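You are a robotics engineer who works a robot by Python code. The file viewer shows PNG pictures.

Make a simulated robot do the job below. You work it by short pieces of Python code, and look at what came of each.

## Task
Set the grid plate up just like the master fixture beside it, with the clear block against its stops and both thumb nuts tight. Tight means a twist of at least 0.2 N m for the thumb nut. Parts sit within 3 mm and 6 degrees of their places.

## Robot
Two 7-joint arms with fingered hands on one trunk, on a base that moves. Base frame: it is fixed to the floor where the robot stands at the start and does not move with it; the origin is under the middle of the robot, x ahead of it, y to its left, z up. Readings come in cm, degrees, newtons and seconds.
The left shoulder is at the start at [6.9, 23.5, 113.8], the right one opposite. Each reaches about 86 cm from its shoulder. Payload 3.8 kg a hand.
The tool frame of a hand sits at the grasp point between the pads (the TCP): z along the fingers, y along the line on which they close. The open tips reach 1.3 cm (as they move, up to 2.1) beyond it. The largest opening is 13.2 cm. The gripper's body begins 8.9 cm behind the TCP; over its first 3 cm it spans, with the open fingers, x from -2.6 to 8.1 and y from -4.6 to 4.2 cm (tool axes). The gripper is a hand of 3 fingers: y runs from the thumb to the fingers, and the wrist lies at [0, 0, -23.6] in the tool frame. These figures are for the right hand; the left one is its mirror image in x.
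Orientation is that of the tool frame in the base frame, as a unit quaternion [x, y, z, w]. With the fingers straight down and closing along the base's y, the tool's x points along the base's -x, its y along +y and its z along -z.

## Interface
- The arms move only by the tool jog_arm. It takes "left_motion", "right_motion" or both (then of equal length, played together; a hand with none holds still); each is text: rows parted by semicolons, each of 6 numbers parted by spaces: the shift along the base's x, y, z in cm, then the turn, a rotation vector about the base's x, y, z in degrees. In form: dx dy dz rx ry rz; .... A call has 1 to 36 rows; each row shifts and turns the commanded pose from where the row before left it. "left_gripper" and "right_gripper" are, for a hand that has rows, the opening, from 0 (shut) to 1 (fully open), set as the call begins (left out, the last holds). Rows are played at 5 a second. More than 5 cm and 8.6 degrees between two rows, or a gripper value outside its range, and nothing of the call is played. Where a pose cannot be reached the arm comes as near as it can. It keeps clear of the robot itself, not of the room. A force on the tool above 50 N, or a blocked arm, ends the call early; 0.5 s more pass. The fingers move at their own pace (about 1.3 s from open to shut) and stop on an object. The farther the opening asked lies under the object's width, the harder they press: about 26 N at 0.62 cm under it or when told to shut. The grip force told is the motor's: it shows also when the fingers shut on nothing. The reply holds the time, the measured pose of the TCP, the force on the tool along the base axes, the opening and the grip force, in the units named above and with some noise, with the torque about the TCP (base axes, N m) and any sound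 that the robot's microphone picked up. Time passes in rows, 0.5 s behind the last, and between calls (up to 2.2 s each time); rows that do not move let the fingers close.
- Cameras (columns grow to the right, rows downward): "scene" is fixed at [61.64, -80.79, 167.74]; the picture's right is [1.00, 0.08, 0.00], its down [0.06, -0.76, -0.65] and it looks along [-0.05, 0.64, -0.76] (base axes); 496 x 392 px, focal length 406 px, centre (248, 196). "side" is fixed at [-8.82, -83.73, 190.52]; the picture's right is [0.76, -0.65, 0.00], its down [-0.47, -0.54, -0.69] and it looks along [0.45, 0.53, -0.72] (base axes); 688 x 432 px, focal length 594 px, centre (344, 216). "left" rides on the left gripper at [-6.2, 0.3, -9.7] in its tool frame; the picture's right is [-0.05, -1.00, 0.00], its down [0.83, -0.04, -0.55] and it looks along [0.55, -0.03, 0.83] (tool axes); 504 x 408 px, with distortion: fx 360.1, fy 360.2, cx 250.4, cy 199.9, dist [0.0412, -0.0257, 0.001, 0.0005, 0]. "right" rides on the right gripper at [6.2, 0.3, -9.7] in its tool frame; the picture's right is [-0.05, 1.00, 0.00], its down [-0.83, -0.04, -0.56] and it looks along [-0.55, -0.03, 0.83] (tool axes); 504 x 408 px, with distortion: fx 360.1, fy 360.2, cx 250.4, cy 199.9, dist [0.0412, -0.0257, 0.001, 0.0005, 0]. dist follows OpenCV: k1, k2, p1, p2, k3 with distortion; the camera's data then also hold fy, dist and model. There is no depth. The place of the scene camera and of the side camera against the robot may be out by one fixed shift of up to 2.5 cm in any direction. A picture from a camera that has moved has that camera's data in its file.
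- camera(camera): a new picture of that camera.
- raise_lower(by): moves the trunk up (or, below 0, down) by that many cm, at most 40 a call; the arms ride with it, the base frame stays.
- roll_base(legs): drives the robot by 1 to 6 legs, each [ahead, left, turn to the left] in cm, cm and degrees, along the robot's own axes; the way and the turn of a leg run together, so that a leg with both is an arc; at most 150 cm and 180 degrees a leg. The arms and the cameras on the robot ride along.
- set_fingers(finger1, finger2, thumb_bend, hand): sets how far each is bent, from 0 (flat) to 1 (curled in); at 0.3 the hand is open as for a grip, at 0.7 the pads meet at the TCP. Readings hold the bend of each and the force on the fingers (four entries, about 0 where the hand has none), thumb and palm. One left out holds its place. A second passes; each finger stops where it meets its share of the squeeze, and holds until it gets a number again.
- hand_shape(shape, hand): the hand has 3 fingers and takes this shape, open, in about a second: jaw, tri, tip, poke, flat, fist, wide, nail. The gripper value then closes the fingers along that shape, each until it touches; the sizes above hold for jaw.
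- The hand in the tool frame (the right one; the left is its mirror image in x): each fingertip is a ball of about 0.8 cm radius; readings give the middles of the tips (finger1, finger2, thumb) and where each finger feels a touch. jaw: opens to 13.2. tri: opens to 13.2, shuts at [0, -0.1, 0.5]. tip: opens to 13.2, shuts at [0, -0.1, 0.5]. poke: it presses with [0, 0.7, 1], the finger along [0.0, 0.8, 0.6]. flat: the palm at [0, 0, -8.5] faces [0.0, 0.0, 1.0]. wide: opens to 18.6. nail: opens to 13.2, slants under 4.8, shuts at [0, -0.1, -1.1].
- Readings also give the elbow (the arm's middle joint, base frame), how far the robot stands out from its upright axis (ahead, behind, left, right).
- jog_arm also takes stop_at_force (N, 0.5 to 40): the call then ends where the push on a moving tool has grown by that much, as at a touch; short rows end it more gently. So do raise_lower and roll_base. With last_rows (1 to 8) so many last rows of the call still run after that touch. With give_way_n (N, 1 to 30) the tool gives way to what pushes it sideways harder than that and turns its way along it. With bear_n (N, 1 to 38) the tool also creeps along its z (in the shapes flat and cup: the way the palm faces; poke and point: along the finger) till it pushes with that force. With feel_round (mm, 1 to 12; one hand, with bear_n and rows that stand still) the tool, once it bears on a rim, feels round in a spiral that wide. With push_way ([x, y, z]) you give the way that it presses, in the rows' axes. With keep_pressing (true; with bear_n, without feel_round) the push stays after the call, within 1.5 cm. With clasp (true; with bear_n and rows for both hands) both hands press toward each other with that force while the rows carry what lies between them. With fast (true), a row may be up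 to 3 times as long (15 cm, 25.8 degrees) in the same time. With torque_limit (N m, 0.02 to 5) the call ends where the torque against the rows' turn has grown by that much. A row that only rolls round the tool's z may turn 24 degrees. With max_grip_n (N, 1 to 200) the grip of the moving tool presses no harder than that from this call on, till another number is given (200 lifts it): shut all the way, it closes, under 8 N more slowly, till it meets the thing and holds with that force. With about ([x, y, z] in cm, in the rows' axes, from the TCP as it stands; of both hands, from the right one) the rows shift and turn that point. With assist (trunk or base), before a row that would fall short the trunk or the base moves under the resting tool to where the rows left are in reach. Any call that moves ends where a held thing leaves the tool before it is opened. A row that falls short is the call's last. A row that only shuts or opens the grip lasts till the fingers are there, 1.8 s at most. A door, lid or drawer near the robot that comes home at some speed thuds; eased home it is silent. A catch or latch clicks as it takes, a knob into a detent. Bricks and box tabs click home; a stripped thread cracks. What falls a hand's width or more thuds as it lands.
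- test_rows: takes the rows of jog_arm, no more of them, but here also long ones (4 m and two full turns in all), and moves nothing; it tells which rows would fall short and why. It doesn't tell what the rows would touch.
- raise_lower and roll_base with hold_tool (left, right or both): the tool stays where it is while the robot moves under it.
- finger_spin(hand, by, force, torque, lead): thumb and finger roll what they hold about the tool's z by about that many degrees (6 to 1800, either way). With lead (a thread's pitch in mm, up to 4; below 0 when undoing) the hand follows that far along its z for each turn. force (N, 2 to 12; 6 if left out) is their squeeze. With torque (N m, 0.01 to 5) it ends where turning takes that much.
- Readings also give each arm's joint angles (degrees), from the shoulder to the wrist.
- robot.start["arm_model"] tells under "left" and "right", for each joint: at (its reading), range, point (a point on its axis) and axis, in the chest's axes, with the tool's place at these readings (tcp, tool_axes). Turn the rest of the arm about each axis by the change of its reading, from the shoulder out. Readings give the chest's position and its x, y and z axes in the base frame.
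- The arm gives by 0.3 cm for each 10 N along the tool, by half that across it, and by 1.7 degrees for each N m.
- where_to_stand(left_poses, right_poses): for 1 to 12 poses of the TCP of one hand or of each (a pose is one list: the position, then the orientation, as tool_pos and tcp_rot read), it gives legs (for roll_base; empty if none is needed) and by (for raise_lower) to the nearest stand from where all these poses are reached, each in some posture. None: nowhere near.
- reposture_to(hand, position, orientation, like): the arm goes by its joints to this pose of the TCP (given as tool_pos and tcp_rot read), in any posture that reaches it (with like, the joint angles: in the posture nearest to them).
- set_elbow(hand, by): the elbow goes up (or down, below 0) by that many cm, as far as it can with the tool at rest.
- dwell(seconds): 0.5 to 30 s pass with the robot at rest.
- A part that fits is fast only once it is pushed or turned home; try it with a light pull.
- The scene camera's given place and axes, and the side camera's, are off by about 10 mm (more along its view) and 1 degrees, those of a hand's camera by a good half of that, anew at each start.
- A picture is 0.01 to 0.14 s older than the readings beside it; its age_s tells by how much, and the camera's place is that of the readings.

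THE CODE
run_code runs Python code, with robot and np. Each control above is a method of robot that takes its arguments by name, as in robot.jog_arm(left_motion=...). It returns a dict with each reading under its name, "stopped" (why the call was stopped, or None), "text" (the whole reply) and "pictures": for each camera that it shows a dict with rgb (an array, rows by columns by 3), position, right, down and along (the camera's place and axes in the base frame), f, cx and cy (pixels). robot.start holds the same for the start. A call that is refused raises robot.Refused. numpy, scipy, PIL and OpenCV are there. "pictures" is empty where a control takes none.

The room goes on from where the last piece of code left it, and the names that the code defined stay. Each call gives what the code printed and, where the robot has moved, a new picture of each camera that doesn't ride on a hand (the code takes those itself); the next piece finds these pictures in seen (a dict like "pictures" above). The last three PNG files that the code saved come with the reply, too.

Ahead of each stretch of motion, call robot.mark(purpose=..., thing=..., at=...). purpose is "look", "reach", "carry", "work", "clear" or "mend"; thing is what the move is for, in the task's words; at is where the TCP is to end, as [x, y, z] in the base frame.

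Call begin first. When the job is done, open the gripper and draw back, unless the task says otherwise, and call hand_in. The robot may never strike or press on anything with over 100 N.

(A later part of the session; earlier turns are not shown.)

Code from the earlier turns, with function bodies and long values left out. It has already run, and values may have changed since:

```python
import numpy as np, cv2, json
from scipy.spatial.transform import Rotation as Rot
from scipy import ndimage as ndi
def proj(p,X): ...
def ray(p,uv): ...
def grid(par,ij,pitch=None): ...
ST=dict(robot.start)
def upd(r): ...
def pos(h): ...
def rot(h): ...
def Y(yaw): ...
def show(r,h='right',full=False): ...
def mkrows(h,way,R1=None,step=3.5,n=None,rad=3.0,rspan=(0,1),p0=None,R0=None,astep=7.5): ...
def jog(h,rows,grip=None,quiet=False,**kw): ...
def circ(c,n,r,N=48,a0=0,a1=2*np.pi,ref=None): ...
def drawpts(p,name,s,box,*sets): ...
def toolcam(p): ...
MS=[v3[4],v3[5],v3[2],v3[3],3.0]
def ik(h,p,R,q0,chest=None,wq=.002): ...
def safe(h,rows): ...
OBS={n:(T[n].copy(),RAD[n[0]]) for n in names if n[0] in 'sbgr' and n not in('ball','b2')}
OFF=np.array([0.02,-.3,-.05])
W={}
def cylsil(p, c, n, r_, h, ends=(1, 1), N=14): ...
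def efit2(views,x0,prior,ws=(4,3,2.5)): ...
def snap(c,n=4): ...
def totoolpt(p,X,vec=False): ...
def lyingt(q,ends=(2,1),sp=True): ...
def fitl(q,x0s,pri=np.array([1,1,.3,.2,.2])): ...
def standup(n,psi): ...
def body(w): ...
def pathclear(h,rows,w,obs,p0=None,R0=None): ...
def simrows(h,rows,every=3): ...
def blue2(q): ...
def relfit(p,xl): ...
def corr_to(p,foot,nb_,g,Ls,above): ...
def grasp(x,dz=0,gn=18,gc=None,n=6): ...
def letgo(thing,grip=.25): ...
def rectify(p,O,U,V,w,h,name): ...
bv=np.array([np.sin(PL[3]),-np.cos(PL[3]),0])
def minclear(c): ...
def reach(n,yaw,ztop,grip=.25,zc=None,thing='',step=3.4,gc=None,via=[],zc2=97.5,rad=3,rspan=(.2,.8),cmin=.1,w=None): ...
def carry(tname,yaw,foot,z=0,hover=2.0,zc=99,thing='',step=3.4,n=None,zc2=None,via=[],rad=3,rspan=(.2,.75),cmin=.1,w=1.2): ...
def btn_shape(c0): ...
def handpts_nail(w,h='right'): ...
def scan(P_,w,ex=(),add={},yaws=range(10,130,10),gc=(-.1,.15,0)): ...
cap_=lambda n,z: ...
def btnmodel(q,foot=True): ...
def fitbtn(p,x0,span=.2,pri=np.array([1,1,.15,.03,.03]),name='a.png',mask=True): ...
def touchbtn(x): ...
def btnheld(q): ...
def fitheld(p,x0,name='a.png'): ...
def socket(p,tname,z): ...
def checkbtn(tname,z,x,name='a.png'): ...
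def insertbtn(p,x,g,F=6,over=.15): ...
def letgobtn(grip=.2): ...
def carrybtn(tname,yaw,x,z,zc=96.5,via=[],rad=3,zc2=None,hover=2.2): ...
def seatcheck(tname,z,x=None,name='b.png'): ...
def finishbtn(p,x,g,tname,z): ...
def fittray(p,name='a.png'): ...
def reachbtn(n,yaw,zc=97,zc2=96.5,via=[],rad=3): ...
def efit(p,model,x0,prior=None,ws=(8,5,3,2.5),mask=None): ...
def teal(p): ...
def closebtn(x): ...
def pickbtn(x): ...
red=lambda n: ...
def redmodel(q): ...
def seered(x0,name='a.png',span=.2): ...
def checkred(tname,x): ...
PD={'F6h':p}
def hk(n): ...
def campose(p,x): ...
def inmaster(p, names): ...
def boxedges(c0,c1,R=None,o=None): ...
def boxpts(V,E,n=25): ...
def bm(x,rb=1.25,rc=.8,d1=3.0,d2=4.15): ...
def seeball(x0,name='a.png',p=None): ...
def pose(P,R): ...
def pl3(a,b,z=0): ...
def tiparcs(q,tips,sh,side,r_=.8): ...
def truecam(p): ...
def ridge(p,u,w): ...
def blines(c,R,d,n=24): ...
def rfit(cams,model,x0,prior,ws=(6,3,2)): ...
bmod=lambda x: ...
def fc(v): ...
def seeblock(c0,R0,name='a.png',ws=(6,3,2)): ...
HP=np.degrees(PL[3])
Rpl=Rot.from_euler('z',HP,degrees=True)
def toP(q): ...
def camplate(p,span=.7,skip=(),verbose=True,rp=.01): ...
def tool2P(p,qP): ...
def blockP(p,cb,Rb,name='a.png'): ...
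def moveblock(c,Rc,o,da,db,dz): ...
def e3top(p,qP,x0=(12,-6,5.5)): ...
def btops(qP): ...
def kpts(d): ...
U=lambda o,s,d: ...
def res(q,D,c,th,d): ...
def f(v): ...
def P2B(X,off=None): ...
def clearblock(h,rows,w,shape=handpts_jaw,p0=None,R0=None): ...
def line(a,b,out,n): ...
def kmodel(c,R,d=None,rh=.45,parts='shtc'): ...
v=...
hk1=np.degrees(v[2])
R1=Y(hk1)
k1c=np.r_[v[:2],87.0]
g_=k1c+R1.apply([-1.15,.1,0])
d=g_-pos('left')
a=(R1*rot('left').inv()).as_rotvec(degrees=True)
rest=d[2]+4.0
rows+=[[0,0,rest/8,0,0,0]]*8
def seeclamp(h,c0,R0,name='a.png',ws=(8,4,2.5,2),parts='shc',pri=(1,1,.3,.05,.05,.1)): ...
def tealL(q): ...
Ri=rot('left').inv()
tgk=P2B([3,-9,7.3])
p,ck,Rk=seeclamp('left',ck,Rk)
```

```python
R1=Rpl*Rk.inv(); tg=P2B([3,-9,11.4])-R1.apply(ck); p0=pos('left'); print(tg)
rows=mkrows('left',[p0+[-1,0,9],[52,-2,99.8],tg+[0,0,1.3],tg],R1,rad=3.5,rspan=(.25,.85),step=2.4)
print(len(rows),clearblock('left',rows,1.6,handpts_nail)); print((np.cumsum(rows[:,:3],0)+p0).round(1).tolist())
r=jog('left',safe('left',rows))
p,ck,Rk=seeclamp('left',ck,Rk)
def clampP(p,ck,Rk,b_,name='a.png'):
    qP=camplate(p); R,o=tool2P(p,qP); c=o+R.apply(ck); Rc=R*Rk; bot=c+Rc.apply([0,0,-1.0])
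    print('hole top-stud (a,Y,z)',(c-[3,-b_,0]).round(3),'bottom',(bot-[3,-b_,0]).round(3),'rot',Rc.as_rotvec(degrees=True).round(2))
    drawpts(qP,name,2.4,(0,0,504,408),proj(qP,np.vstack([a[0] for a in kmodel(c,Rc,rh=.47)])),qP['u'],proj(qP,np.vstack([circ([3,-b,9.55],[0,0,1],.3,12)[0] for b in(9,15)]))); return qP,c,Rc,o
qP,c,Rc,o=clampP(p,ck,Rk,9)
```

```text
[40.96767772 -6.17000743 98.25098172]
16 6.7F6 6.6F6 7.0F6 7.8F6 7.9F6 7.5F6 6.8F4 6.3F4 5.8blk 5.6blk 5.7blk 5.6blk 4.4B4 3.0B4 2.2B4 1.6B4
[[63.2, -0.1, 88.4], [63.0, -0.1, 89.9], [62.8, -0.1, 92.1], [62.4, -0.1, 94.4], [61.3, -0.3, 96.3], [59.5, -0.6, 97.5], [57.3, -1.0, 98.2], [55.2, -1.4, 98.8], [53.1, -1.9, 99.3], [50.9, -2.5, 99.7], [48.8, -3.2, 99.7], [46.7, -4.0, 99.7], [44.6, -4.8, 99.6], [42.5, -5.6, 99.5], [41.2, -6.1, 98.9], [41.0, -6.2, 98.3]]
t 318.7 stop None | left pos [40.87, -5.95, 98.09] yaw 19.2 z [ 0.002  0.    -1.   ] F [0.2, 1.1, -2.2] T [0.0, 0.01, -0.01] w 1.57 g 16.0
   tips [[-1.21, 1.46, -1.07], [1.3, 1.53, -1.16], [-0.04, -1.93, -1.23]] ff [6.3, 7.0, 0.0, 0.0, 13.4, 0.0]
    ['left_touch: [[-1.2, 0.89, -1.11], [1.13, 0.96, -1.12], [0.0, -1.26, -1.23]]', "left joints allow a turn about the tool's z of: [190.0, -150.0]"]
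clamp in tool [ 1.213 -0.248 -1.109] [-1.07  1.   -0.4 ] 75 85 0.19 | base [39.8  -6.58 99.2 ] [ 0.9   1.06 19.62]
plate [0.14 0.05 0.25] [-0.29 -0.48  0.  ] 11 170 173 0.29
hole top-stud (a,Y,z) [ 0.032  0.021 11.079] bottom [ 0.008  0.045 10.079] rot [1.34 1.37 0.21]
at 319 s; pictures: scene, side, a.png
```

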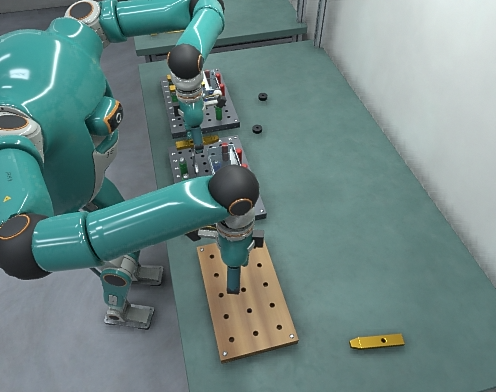

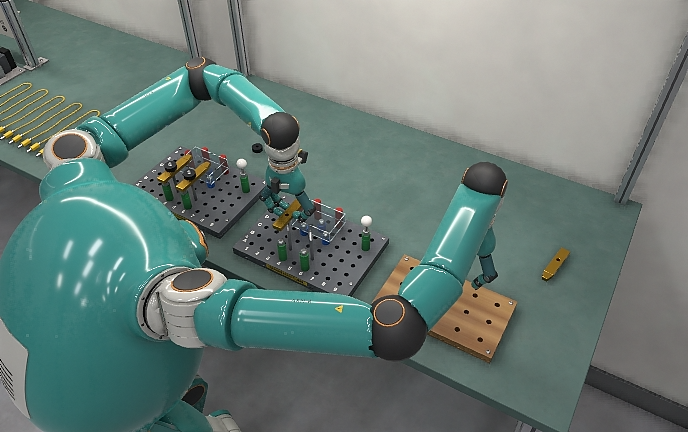

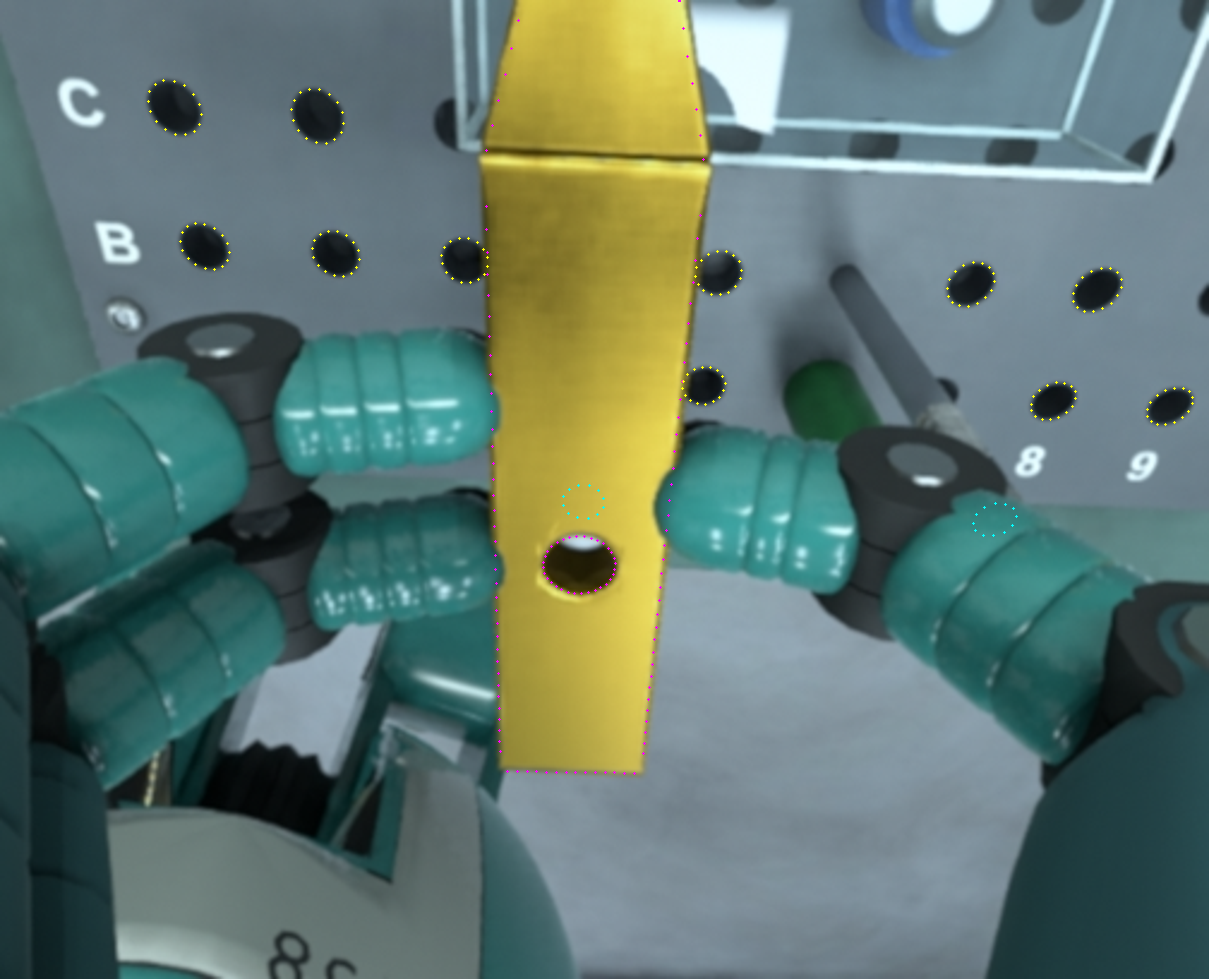

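```python
d=Rpl.apply([-.07,-.03,0])
rows=[[d[0],d[1],-.15,0,0,0]]+[[0,0,-.25,0,0,0]]*4+[[0,0,-.45,0,0,0]]*4+[[0,0,-.3,0,0,0]]
r=jog('left',rows,stop_at_force=3)
p,ck,Rk=seeclamp('left',ck,Rk,pri=(1,1,.05,.02,.02,.1)); qP,c,Rc,o=clampP(p,ck,Rk,9)
```

```text
t 321.0 stop None | left pos [40.92, -6.25, 94.87] yaw 19.2 z [ 0.002  0.    -1.   ] F [-1.0, 1.5, -1.4] T [0.02, -0.02, 0.0] w 1.56 g 16.2
   tips [[-1.21, 1.46, -1.07], [1.3, 1.53, -1.16], [-0.04, -1.93, -1.23]] ff [6.6, 7.5, 0.1, 0.1, 13.5, 0.0]
    ['left_touch: [[-1.13, 0.92, -1.02], [1.2, 0.89, -1.14], [-0.05, -1.31, -1.2]]', "left joints allow a turn about the tool's z of: [190.0, -150.0]"]
clamp in tool [ 1.278 -0.234 -1.144] [-0.57 -0.14 -0.59] 70 74 0.16 | base [39.79 -6.89 96.01] [ 0.59 -0.16 19.81]
plate [ 0.25 -0.11  0.19] [-0.18 -0.51  0.02] 9 140 143 0.29
hole top-stud (a,Y,z) [-0.215 -0.078  7.947] bottom [-0.219 -0.066  6.947] rot [0.73 0.25 0.38]
at 321 s; pictures: scene, side, a.png
```

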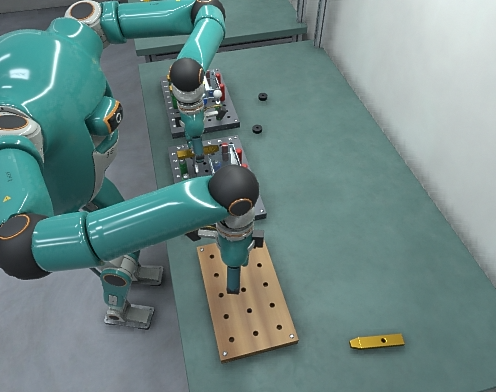

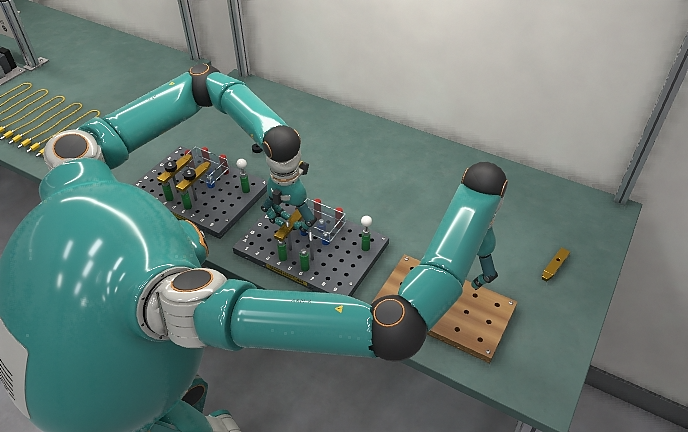

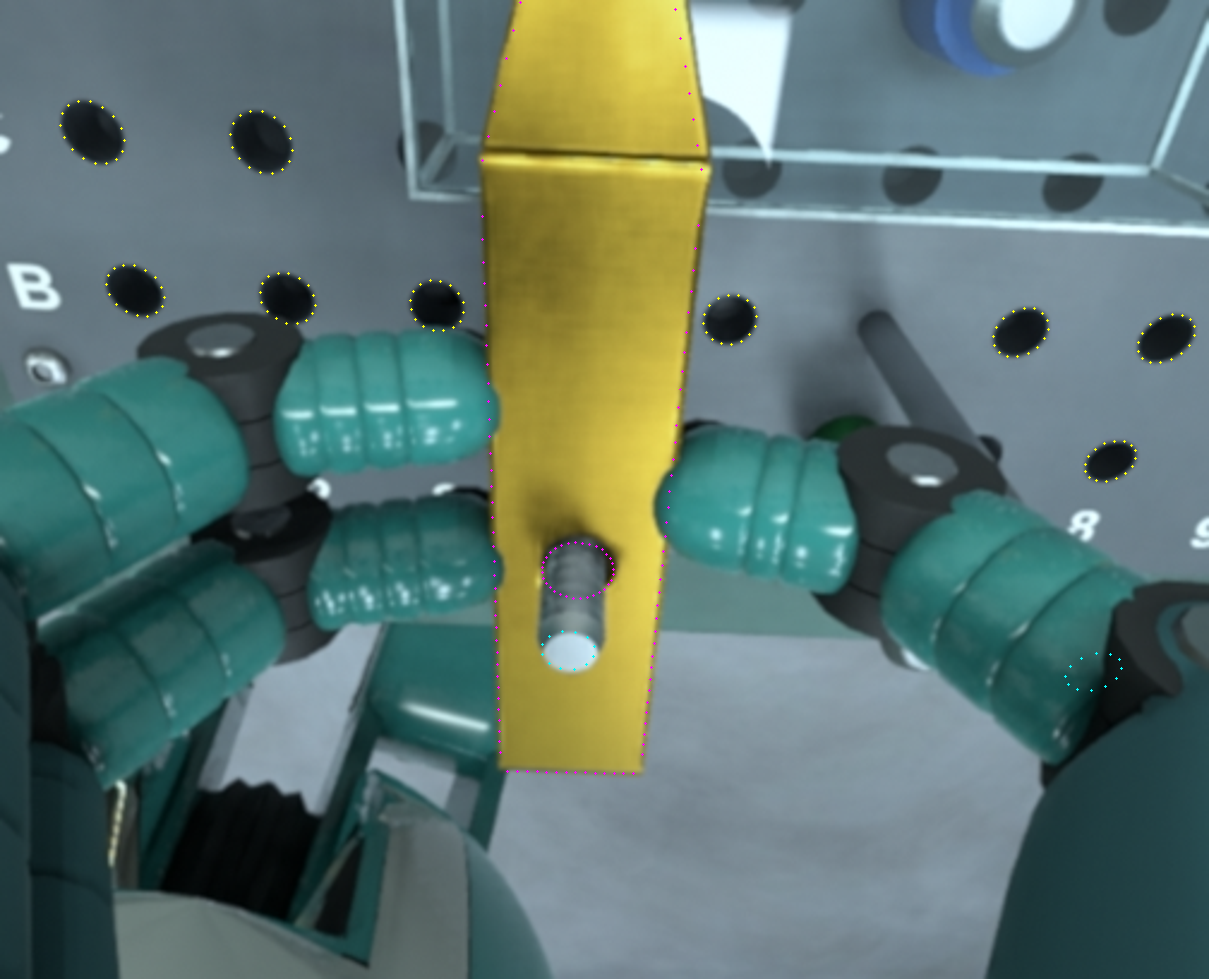

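```python
d=Rpl.apply([.1,.06,0])
rows=[[d[0],d[1],-.2,0,0,0],[0,0,-.25,0,0,0]]+[[0,0,-.14,0,0,0]]*5
r=jog('left',rows,stop_at_force=3.5)
p,ck,Rk=seeclamp('left',ck,Rk,pri=(1,1,.05,.02,.02,.1),parts='sht'); qP,c,Rc,o=clampP(p,ck,Rk,9)
```

```text
t 322.8 stop stopped in row 6 (left hand): the force on the tool changed by as much as was asked; the commanded pose now lies on the row's line, as far along as the tool got | left pos [40.84, -6.14, 94.14] yaw 19.2 z [ 0.002  0.    -1.   ] F [0.1, -0.3, -1.6] T [-0.01, -0.01, 0.03] w 1.56 g 16.0
   tips [[-1.21, 1.46, -1.07], [1.3, 1.53, -1.16], [-0.04, -1.93, -1.23]] ff [6.4, 7.4, 0.1, 0.0, 13.7, 0.0]
    ['left_touch: [[-1.23, 0.85, -1.09], [1.13, 0.79, -1.09], [0.0, -1.34, -1.29]]', "left joints allow a turn about the tool's z of: [190.0, -150.0]", "stopped in row 6 (left hand): the force on the tool changed by as much as was asked; the commanded pose now lies on the row's line, as far along as the tool got"]
clamp in tool [ 1.182 -0.227 -1.201] [ 0.55  0.8  -0.57] 62 63 0.1 | base [39.8  -6.74 95.34] [-0.68  0.58 19.8 ]
plate [ 0.15 -0.01  0.2 ] [-0.16 -0.45 -0.  ] 6 96 96 0.26
hole top-stud (a,Y,z) [-0.072 -0.037  7.269] bottom [-0.092 -0.044  6.269] rot [-0.41  1.13  0.39]
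at 323 s; pictures: scene, side, a.png
```

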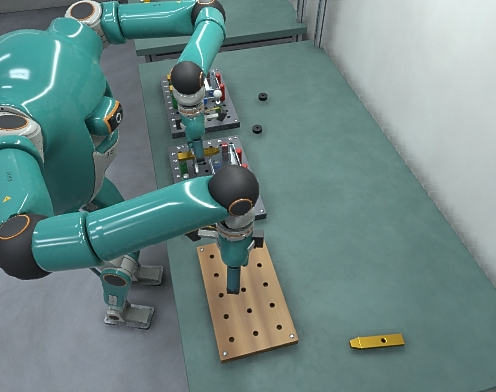

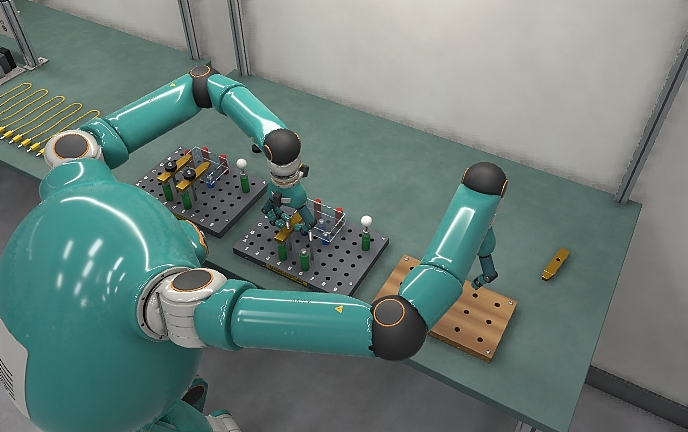

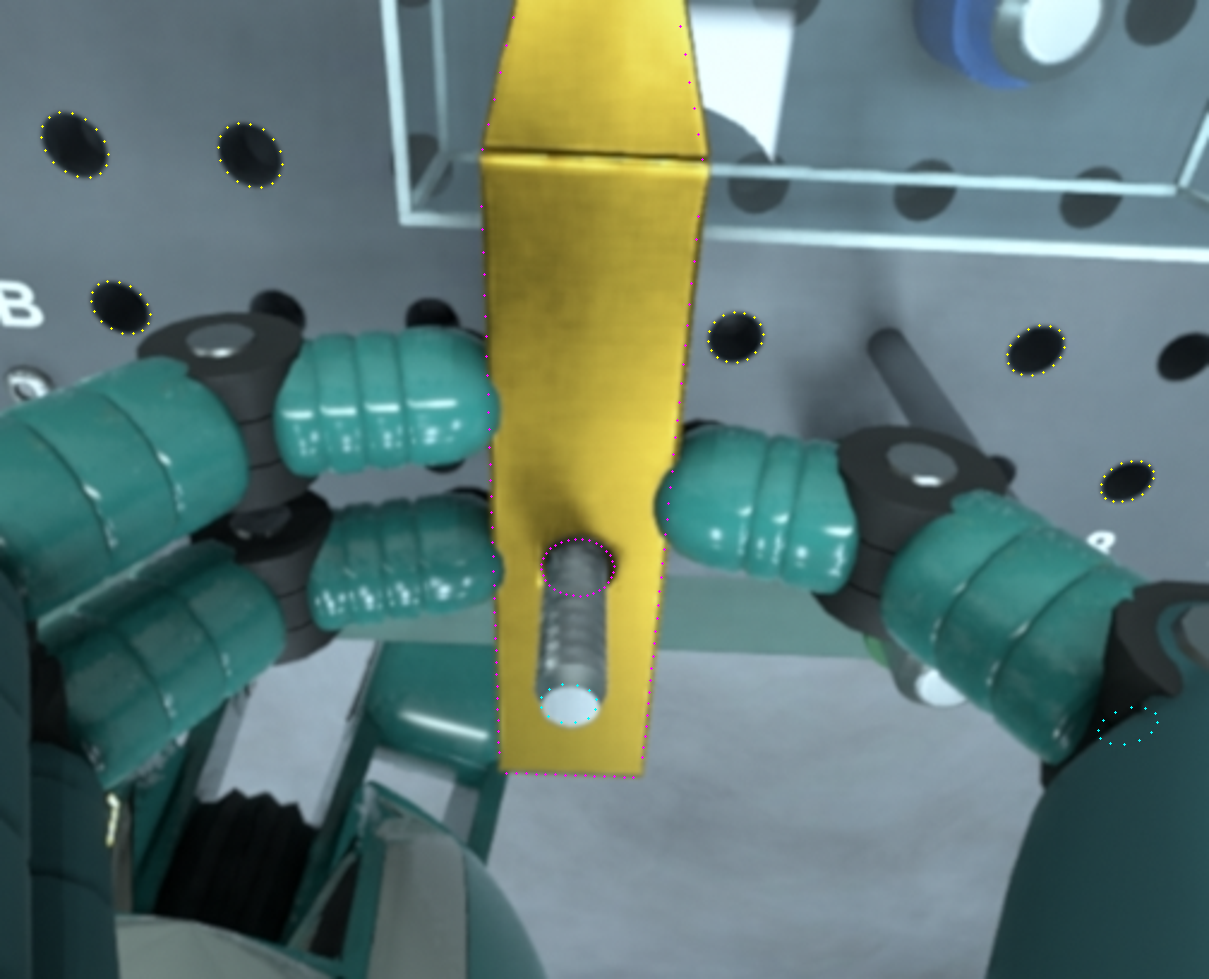

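```python
robot.mark(purpose='clear',thing='clamp',at=pos('left').round(2).tolist())
r=jog('left',np.zeros((2,6)),grip=.197)
p,ck,Rk=seeclamp('left',ck,Rk,pri=(1,1,.05,.02,.02,.1),parts='sht'); qP,c,Rc,o=clampP(p,ck,Rk,9); PD['k1o']=p
```

```text
t 324.1 stop None | left pos [40.84, -6.14, 94.14] yaw 19.2 z [ 0.002  0.    -1.   ] F [0.8, 0.0, -0.5] T [0.03, 0.02, -0.05] w 2.5 g 0.1
   tips [[-1.21, 2.0, -1.01], [1.12, 2.1, -0.98], [0.07, -2.18, -1.23]] ff [0.0, 0.1, 0.1, 0.1, 0.0, 0.1]
    ['left_mean force: [-0.05, 0.0, -0.32]', 'right_mean force: [0.0, 0.22, -0.28]', "left joints allow a turn about the tool's z of: [190.0, -150.0]"]
clamp in tool [ 0.897 -0.261 -1.143] [-1.26  4.63  0.03] 81 83 0.18 | base [40.08 -6.68 95.28] [ 0.48  4.69 19.19]
plate [0.14 0.   0.19] [-0.15 -0.4   0.02] 9 129 132 0.28
hole top-stud (a,Y,z) [ 0.208 -0.081  7.206] bottom [ 0.122 -0.056  6.21 ] rot [ 1.4   4.92 -0.23]
at 324 s; pictures: scene, side, a.png
```

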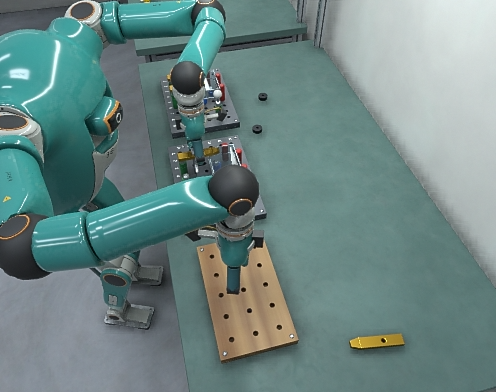

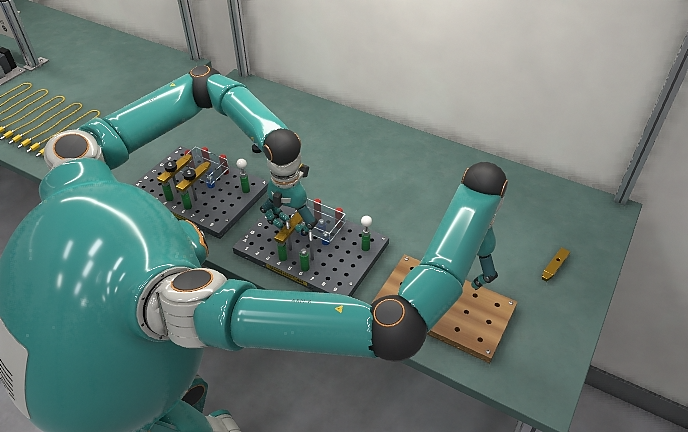

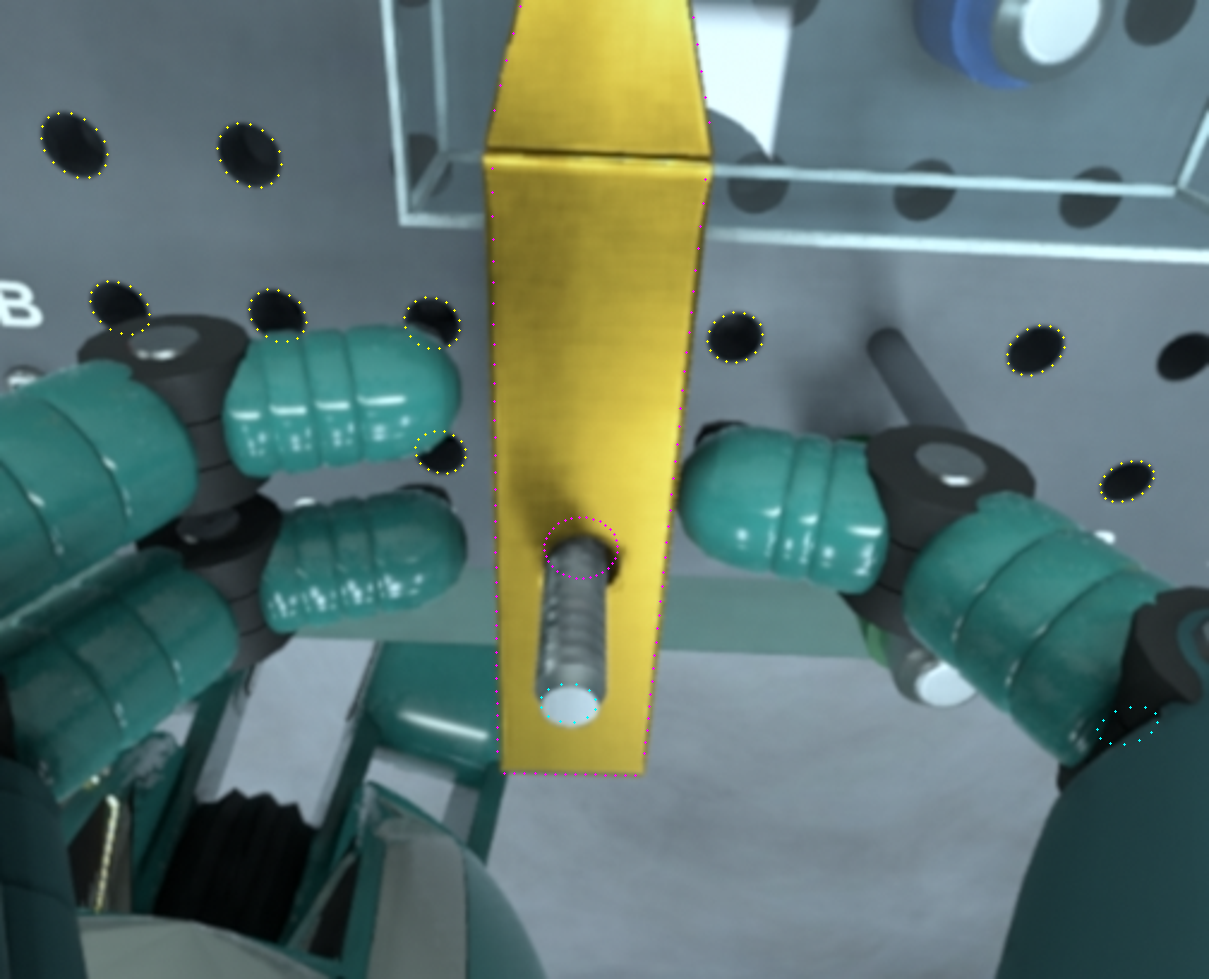

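```python
def nutfit(q,c0,name,box,fixz=None):
    zz=np.array([0,0,-1.])
    def m(v): return cylsil(q,v[:3],zz,v[3],v[4],ends=(2,1),N=20)+[circ(v[:3],zz,v[5],16)]
    best=None
    for dx in(-.3,0,.3):
      for dy in(-.3,0,.3):
        v,I=efit(q,m,[c0[0]+dx,c0[1]+dy,c0[2],1.5,1.5,.38],prior=np.array([1,1,.02,.2,.3,.1]),ws=(6,4,2))
        if best is None or I['inl']>best[1]['inl']: best=(v,I)
    v,I=best; print(v.round(3),I['inl'],I['n'],I['med']); u=I['u']; c=u.mean(0); drawpts(q,name,9,tuple(int(a) for a in(c[0]-45,c[1]-45,c[0]+45,c[1]+45)),u); return v
vn2=nutfit(truecam(PD['Bh']),np.r_[W['n2'][:2]+[.1,-.4],87.55],'a.png',None)
vn1=nutfit(truecam(PD['k1h']),np.r_[W['n1'][:2]+[.1,-.4],87.55],'b.png',None)
vn1r=nutfit(truecam(PD['F4o']),np.r_[W['n1'][:2]+[.0,-.3],87.5],'c.png',None)
q=truecam(PD['k2a']); 
for nme,u in(('hole',(448,700)),('nose',(415,612)),('heel',(465,740))):
    rr=ray(q,np.array(u)/2-.5)[0]; print(nme,(q['position']+rr*(86.95-q['position'][2])/rr[2]).round(2))
```

```text
Traceback (most recent call last):
  File "code144", line 7, in nutfit
    v,I=efit(q,m,[c0[0]+dx,c0[1]+dy,c0[2],1.5,1.5,.38],prior=np.array([1,1,.02,.2,.3,.1]),ws=(6,4,2))
        ~~~~^^^^^^^^^^^^^^^^^^^^^^^^^^^^^^^^^^^^^^^^^^^^^^^^^^^^^^^^^^^^^^^^^^^^^^^^^^^^^^^^^^^^^^^^^
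  File "code80", line 14, in efit
    x=least_squares(f,x,x_scale='jac').x
      ~~~~~~~~~~~~~^^^^^^^^^^^^^^^^^^^
  File "code80", line 12, in f
    r=raw(x)/.4; r=np.sign(r)*c*np.sqrt(np.log1p((r/c)**2))
      ~~~^^^
  File "code80", line 10, in raw
    def raw(x): return ((proj(p,np.vstack([a[0] for a in model(x)]))-e)*nn).sum(1)[ok]
                         ~~~~~~~~~~~~~~~~~~~~~~~~~~~~~~~~~~~~~~~~~~~^~
ValueError: operands could not be broadcast together with shapes (92,2) (90,2)
at 324 s; pictures: none, as the robot has not moved
```

```python
def nutsil(q,c,n,r_,h,rh=.38,N=20):
    n=np.array(n,float)/np.linalg.norm(n); w=q['position']-c; w=w-n*(w@n); D=np.linalg.norm(w); w/=D; e=np.cross(n,w); a=np.arccos(min(r_/D,1))
    out=[circ(c,n,r_,2*N,ref=w),circ(c+n*h,n,r_,N,-a*.85,a*.85,ref=w)]
    for sg in(1,-1):
        d=np.cos(a)*w+sg*np.sin(a)*e; t=np.linspace(.15*h,.85*h,6)[:,None]; out.append((c+n*t+d*r_,c+n*t+d*(r_+.02)))
    if rh: out.append(circ(c,n,rh,16,ref=w))
    return out
def nutfit(q,c0,name,box):
    m=lambda v:nutsil(q,v[:3],[0,0,-1],v[3],v[4],v[5]); best=None
    for dx in(-.3,0,.3):
      for dy in(-.3,0,.3):
        v,I=efit(q,m,[c0[0]+dx,c0[1]+dy,c0[2],1.5,1.5,.38],prior=np.array([1,1,.02,.2,.3,.1]),ws=(6,4,2))
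        if best is None or I['inl']>best[1]['inl']: best=(v,I)
    v,I=best; print(v.round(3),I['inl'],I['n'],I['med']); u=I['u']; c=u.mean(0); drawpts(q,name,9,tuple(int(a) for a in(c[0]-45,c[1]-45,c[0]+45,c[1]+45)),u); return v
vn2=nutfit(truecam(PD['Bh']),np.r_[W['n2'][:2]+[.1,-.4],87.55],'a.png',None)
vn1=nutfit(truecam(PD['k1h']),np.r_[W['n1'][:2]+[.1,-.4],87.55],'b.png',None)
vn1r=nutfit(truecam(PD['F4o']),np.r_[W['n1'][:2]+[.0,-.3],87.5],'c.png',None)
q=truecam(PD['k2a']); 
for nme,u in(('hole',(448,700)),('nose',(415,612)),('heel',(465,740))):
    rr=ray(q,np.array(u)/2-.5)[0]; print(nme,(q['position']+rr*(86.95-q['position'][2])/rr[2]).round(2))
```

```text
[56.338 30.473 87.55   1.466  1.199 -0.385] 83 86 0.16
[55.269 13.968 87.55   1.48   1.551  0.385] 82 85 0.13
[55.082 13.689 87.5    1.457  1.473  0.405] 84 85 0.14
hole [ 84.82 -48.79  86.95]
nose [ 77.55 -49.84  86.95]
heel [ 88.65 -48.11  86.95]
at 324 s; pictures: a.png, b.png, c.png
```

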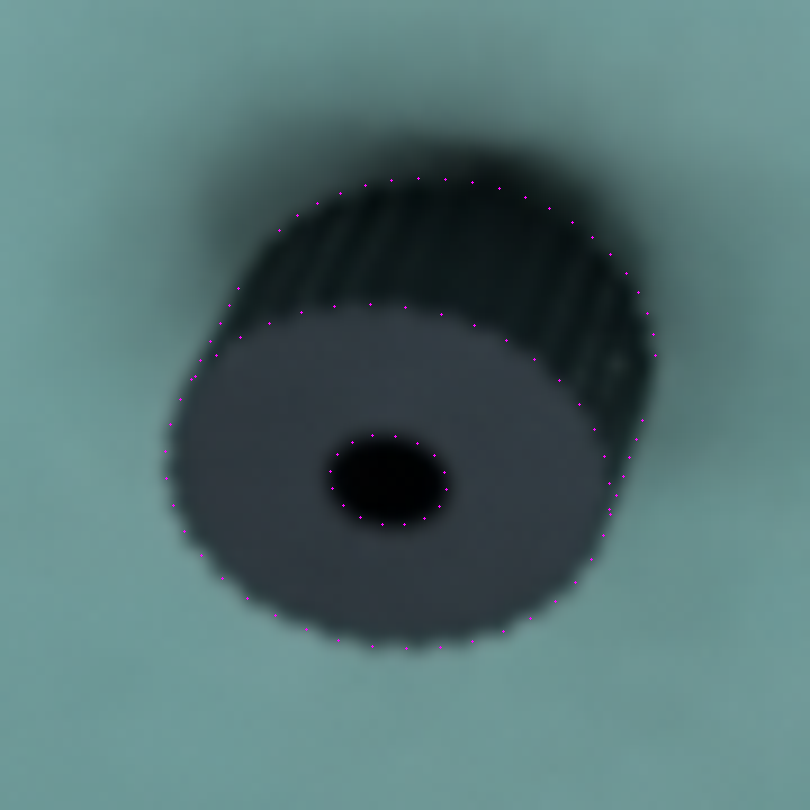

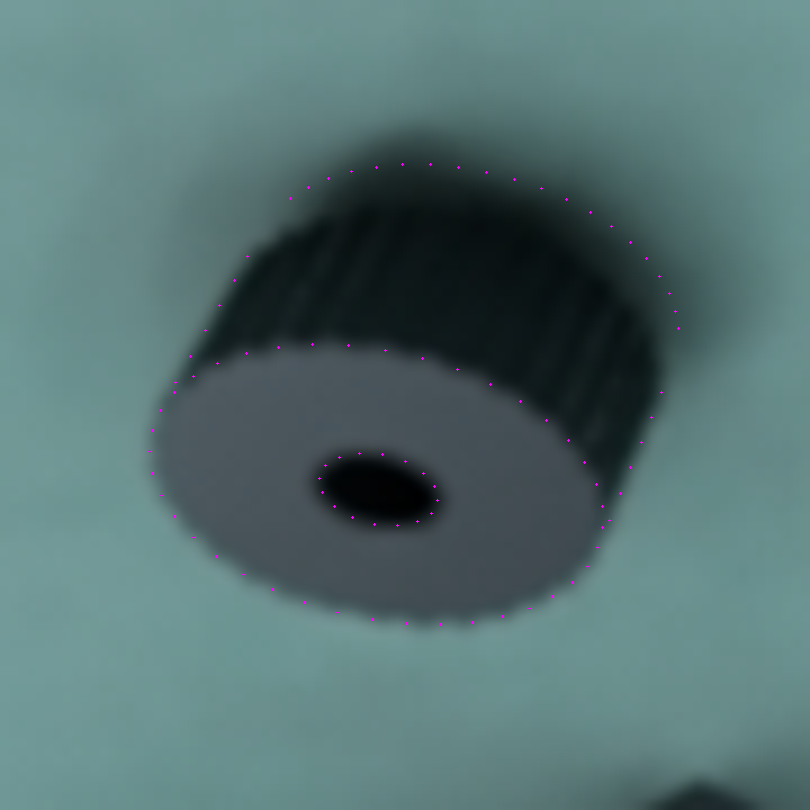

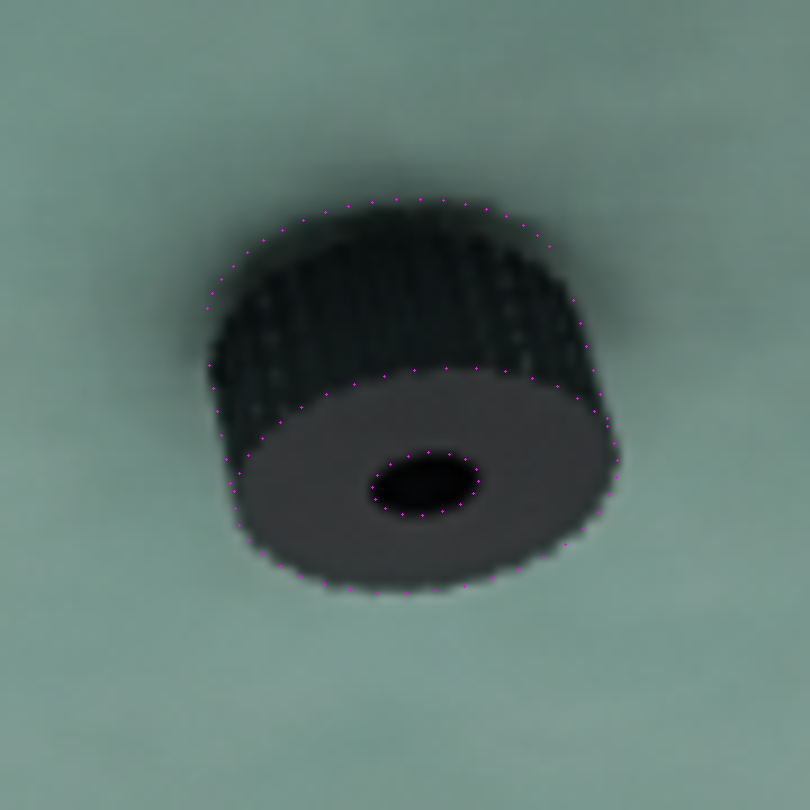

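```python
Rz0=Rot.from_euler('z',ST['robot x, y, heading'][2],degrees=True).as_matrix()
cp0=Rz0.T@(np.array(ST['chest position'])-np.r_[ST['robot x, y, heading'][:2],0]); ca0=Rz0.T@np.array(ST['chest axes']).T; print(cp0)
def chest2(x,y,hd):
    Rz=Rot.from_euler('z',hd,degrees=True).as_matrix(); return np.array([x,y,0])+Rz@cp0,Rz@ca0
ql=np.array(ST['left_joint angles']); qr=np.array(ST['right_joint angles']); print(ql,qr)
k2g=np.array([83.65,-48.98,85.7])
for (a_,Yp,hd) in ((3,-25,19.4),(3,-28,19.4),(3,-24,25),(4,-26,22),(2,-24,30)):
    xy=Rpl.apply([a_,Yp,0])[:2]; ch=chest2(*xy,hd); print('stand',xy.round(1),hd)
    q_,e=ik('right',k2g,Y(9),qr,ch,wq=.01); print('  k2',q_.round(0),round(e,2))
    for s in np.linspace(0,1,8)[1:]:
        q_,e=ik('right',k2g+(P2B([4.15,-15,10.3],OFF)-k2g)*s+[0,0,8*np.sin(s*np.pi)],Y(9+190.4*s),q_,ch,wq=.01)
    print('  B6',q_.round(0),round(e,2))
    q_,e=ik('left',np.array([56.3,30.5,85.8]),Y(19),ql,ch,wq=.01); print('  n2',q_.round(0),round(e,2))
    for b_ in(9,15):
        q_,e=ik('left',P2B([3,-b_,8.5]),Y(19),ql,ch,wq=.01); print('  L stud',q_.round(0),round(e,2))
```

```text
[  2.3381877    0.35224749 113.11      ]
[110.1  33.7 -71.5 106.  -85.3  91.6  25.5] [ 99.   83.9 -65.   81.3 -81.   99.8 112.1]
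stand [ 11.1 -22.6] 19.4
  k2 [ 87.  69. -69.  50. -86.  83. 100.] 0.03
  B6 [108.  40. -62. 121. -80.  99.  16.] 0.01
  n2 [ 92.  64. -73.  68. -87.  83. -67.] 0.04
  L stud [108.  48. -66. 129. -80.  93.  14.] 0.01
  L stud [111.  37. -68. 120. -81.  93.  17.] 0.0
stand [ 12.1 -25.4] 19.4
  k2 [ 87.  70. -70.  56. -86.  83. 106.] 0.02
  B6 [109.  35. -63. 117. -81.  99.  17.] 0.01
  n2 [ 91.  66. -73.  65. -87.  83. -71.] 0.05
  L stud [106.  54. -65. 132. -79.  93.  11.] 0.01
  L stud [109.  43. -67. 125. -80.  93.  16.] 0.01
stand [ 10.8 -21.6] 25
  k2 [ 81.  80. -69.  56. -82.  81. 101.] 0.02
  B6 [105.  48. -60. 127. -79.  98.  20.] 0.0
  n2 [ 96.  53. -74.  59. -89.  84. -69.] 0.06
  L stud [110.  40. -67. 123. -81.  94.  10.] 0.01
  L stud [113.  30. -68. 114. -82.  93.  13.] 0.0
stand [ 12.4 -23.2] 22
  k2 [ 83.  77. -69.  60. -84.  81. 105.] 0.01
  B6 [108.  41. -61. 124. -80.  98.  20.] 0.01
  n2 [ 93.  62. -74.  67. -88.  83. -68.] 0.05
  L stud [108.  47. -66. 129. -80.  93.  13.] 0.01
  L stud [111.  36. -67. 121. -81.  93.  17.] 0.0
stand [  9.9 -22. ] 30
  k2 [ 77.  86. -70.  57. -78.  78. 100.] 0.01
  B6 [103.  54. -59. 130. -78.  98.  21.] 0.0
  n2 [100.  40. -75.  44. -89.  85. -77.] 0.1
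  L stud [111.  35. -68. 117. -82.  94.   4.] 0.01
  L stud [114.  25. -69. 108. -83.  94.   7.] 0.01
at 324 s; pictures: none, as the robot has not moved
```

```python
S0=np.array(ST['robot x, y, heading']); S1=np.array([12.4,-23.2,22.])
R0_=Rot.from_euler('z',S0[2],degrees=True); R1_=Rot.from_euler('z',S1[2],degrees=True)
pre=lambda X:R0_.apply(R1_.inv().apply(np.array(X)-[*S1[:2],0]))+[*S0[:2],0]
tl=pre([55.3,14.0,93]); print(tl)
robot.mark(purpose='clear',thing='clamp',at=tl.round(2).tolist())
p0=pos('left'); st=np.r_[bv[:2]*.08,.5]
rows=np.vstack([[[*st,0,0,0]],mkrows('left',[p0+[0,0,5.8],tl+[-4,-5,6],tl],Y(19.4-22.3),p0=p0+st,rad=2,rspan=(.25,.95),step=3.2)])
OBS['Mball']=(np.r_[grid(MS,[hk('E9')])[0][:2],98.35],1.25); print(OBS['Mball'])
cs=clearblock('left',rows,2.5,handpts_nail); print(cs)
r=jog('left',safe('left',rows))
```

```text
[55.95726605 15.36913228 93.        ]
(array([43.14845417, 17.05389258, 98.35      ]), 1.25)
0.5B6 1.0B6 1.5B4 3.3B4 4.8B4 5.6blk 5.8blk 6.3blk 5.7Mball 5.7Mball 6.6Mball 8.1Mball 9.1Mball 9.6Mball
t 327.4 stop None | left pos [56.13, 15.45, 92.9] yaw -2.9 z [ 0.002 -0.008 -1.   ] F [0.2, -0.5, 0.9] T [0.0, 0.02, 0.01] w 2.51 g 0.0
   tips [[-1.21, 2.0, -1.01], [1.12, 2.1, -0.98], [0.07, -2.18, -1.23]] ff [0.0, 0.0, 0.1, 0.0, 0.0, 0.0]
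    ["left joints allow a turn about the tool's z of: [130.0, -210.0]"]
at 327 s; pictures: scene, side
```

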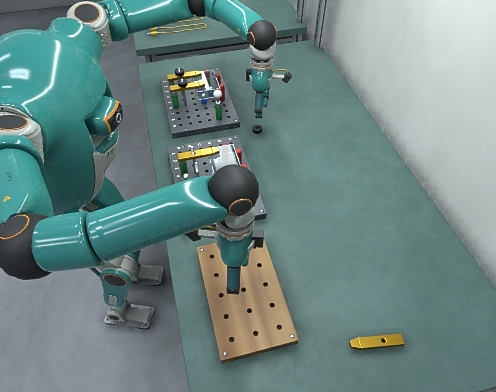

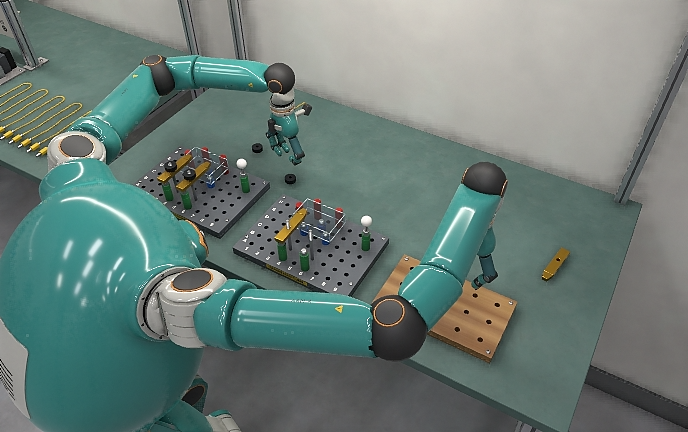

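```python
S0=np.array(ST['robot x, y, heading']); th=np.radians(S1[2]-S0[2]); dd=Rot.from_euler('z',-S0[2],degrees=True).apply(np.r_[S1[:2]-S0[:2],0])[:2]
V=np.array([[np.sin(th),-(1-np.cos(th))],[1-np.cos(th),np.sin(th)]])/th; tw=np.linalg.solve(V,dd); print(dd,tw)
robot.mark(purpose='reach',thing='clamp',at=k2g.round(2).tolist())
r=upd(robot.roll_base(legs=[[round(float(tw[0]),1),round(float(tw[1]),1),round(float(np.degrees(th)),1)]])); print(r['text'])
```

```text
[ 10.35683024 -20.37605132] [  6.26049308 -22.13366323]
t: 330.3
left_tool_pos: [55.46, 14.08, 93.04]
left_tcp_rot: [-0.172, 0.985, -0.002, 0.003]
left_contact_force: [0.1, 0.0, 0.7]
left_torque: [-0.01, 0.02, 0.02]
left_gripper_width: 2.51
left_grip_force: 0.1
left_shape: nail
left_bend: [0.68, 0.67, 0.51]
left_finger forces: [0.1, 0.1, 0.0, 0.0, 0.1, 0.0]
left_fingertips: [[-1.21, 2.0, -1.01], [1.12, 2.1, -0.98], [0.07, -2.18, -1.23]]
left_joint angles: [97.9, 58.6, -66.5, 91.7, -88.3, 92.7, -38.0]
left_elbow: [28.53, 27.45, 114.65]
right_tool_pos: [77.43, -41.27, 101.77]
right_tcp_rot: [-0.194, 0.981, -0.001, -0.002]
right_contact_force: [-0.3, 0.1, 0.1]
right_torque: [-0.01, 0.02, -0.01]
right_gripper_width: 4.01
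right_grip_force: 0.2
right_shape: jaw
right_bend: [0.58, 0.58, 0.58]
right_finger forces: [0.1, 0.1, 0.0, 0.1, 0.1, 0.0]
right_fingertips: [[1.27, 2.73, 0.44], [-1.19, 2.77, 0.5], [0.03, -2.85, 0.43]]
right_joint angles: [99.0, 83.9, -65.0, 81.3, -81.0, 99.8, 112.1]
right_elbow: [54.57, -59.62, 119.97]
trunk travel left (down, up): [-42.7, 5.4]
robot x, y, heading: [12.55, -23.17, 22.5]
stands out: [62.6, 28.0, 47.3, 56.4]
chest position: [14.56, -22.33, 113.08]
chest axes: [[0.8694, 0.3625, -0.3359], [-0.3847, 0.923, 0.0003], [0.3102, 0.1289, 0.9419]]
at 330 s; pictures: scene, side
```

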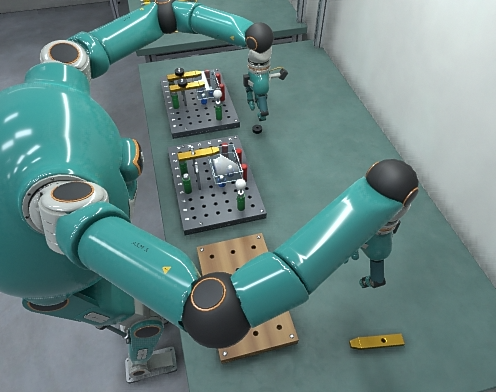

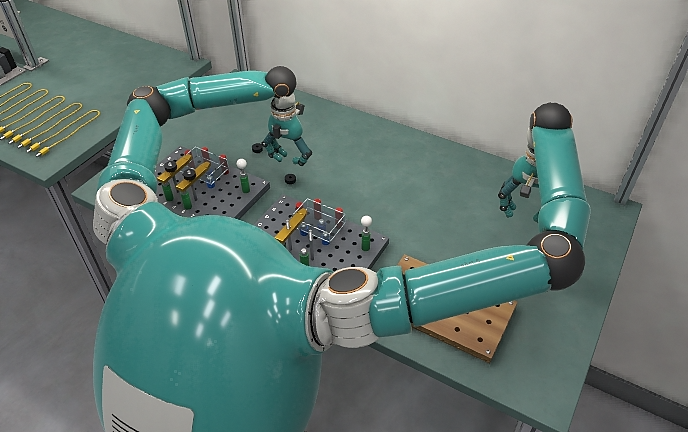

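```python
pa=snap('right')
r=upd(robot.hand_shape(shape='nail',hand='right')); show(r,'right')
p=snap('right'); PD['k2h']=p; q=truecam(p)
best=None
for dx in(-.4,0,.4):
  for dy in(-.4,0,.4):
    v,I=efit(q,lambda v:kmodel(np.r_[v[:2],86.95],Rot.from_euler('z',v[2]),rh=.47,parts='shtc'),[84.82+dx,-48.79+dy,np.radians(189)],prior=np.array([1,1,.1]),ws=(6,3,2),mask=teal(q))
    if best is None or I['inl']>best[1]['inl']: best=(v,I)
v,I=best; print(v.round(3),np.degrees(v[2]),I['inl'],I['n'],I['med']); drawpts(q,'a.png',2.4,(0,0,504,408),I['u'])
```

```text
t 331.2 stop None | right pos [77.41, -41.27, 101.79] yaw 22.4 z [-0.004 -0.003 -1.   ] F [0.6, 0.6, 0.8] T [0.0, 0.0, 0.01] w 13.15 g 0.1
   tips [[1.18, 7.31, 0.68], [-1.16, 7.27, 0.57], [0.0, -7.18, 0.5]] ff [0.0, 0.0, 0.0, 0.1, 0.0, 0.1]
[ 84.888 -48.842   3.317] 190.06183742660102 134 134 0.11
at 331 s; pictures: scene, side, a.png
```

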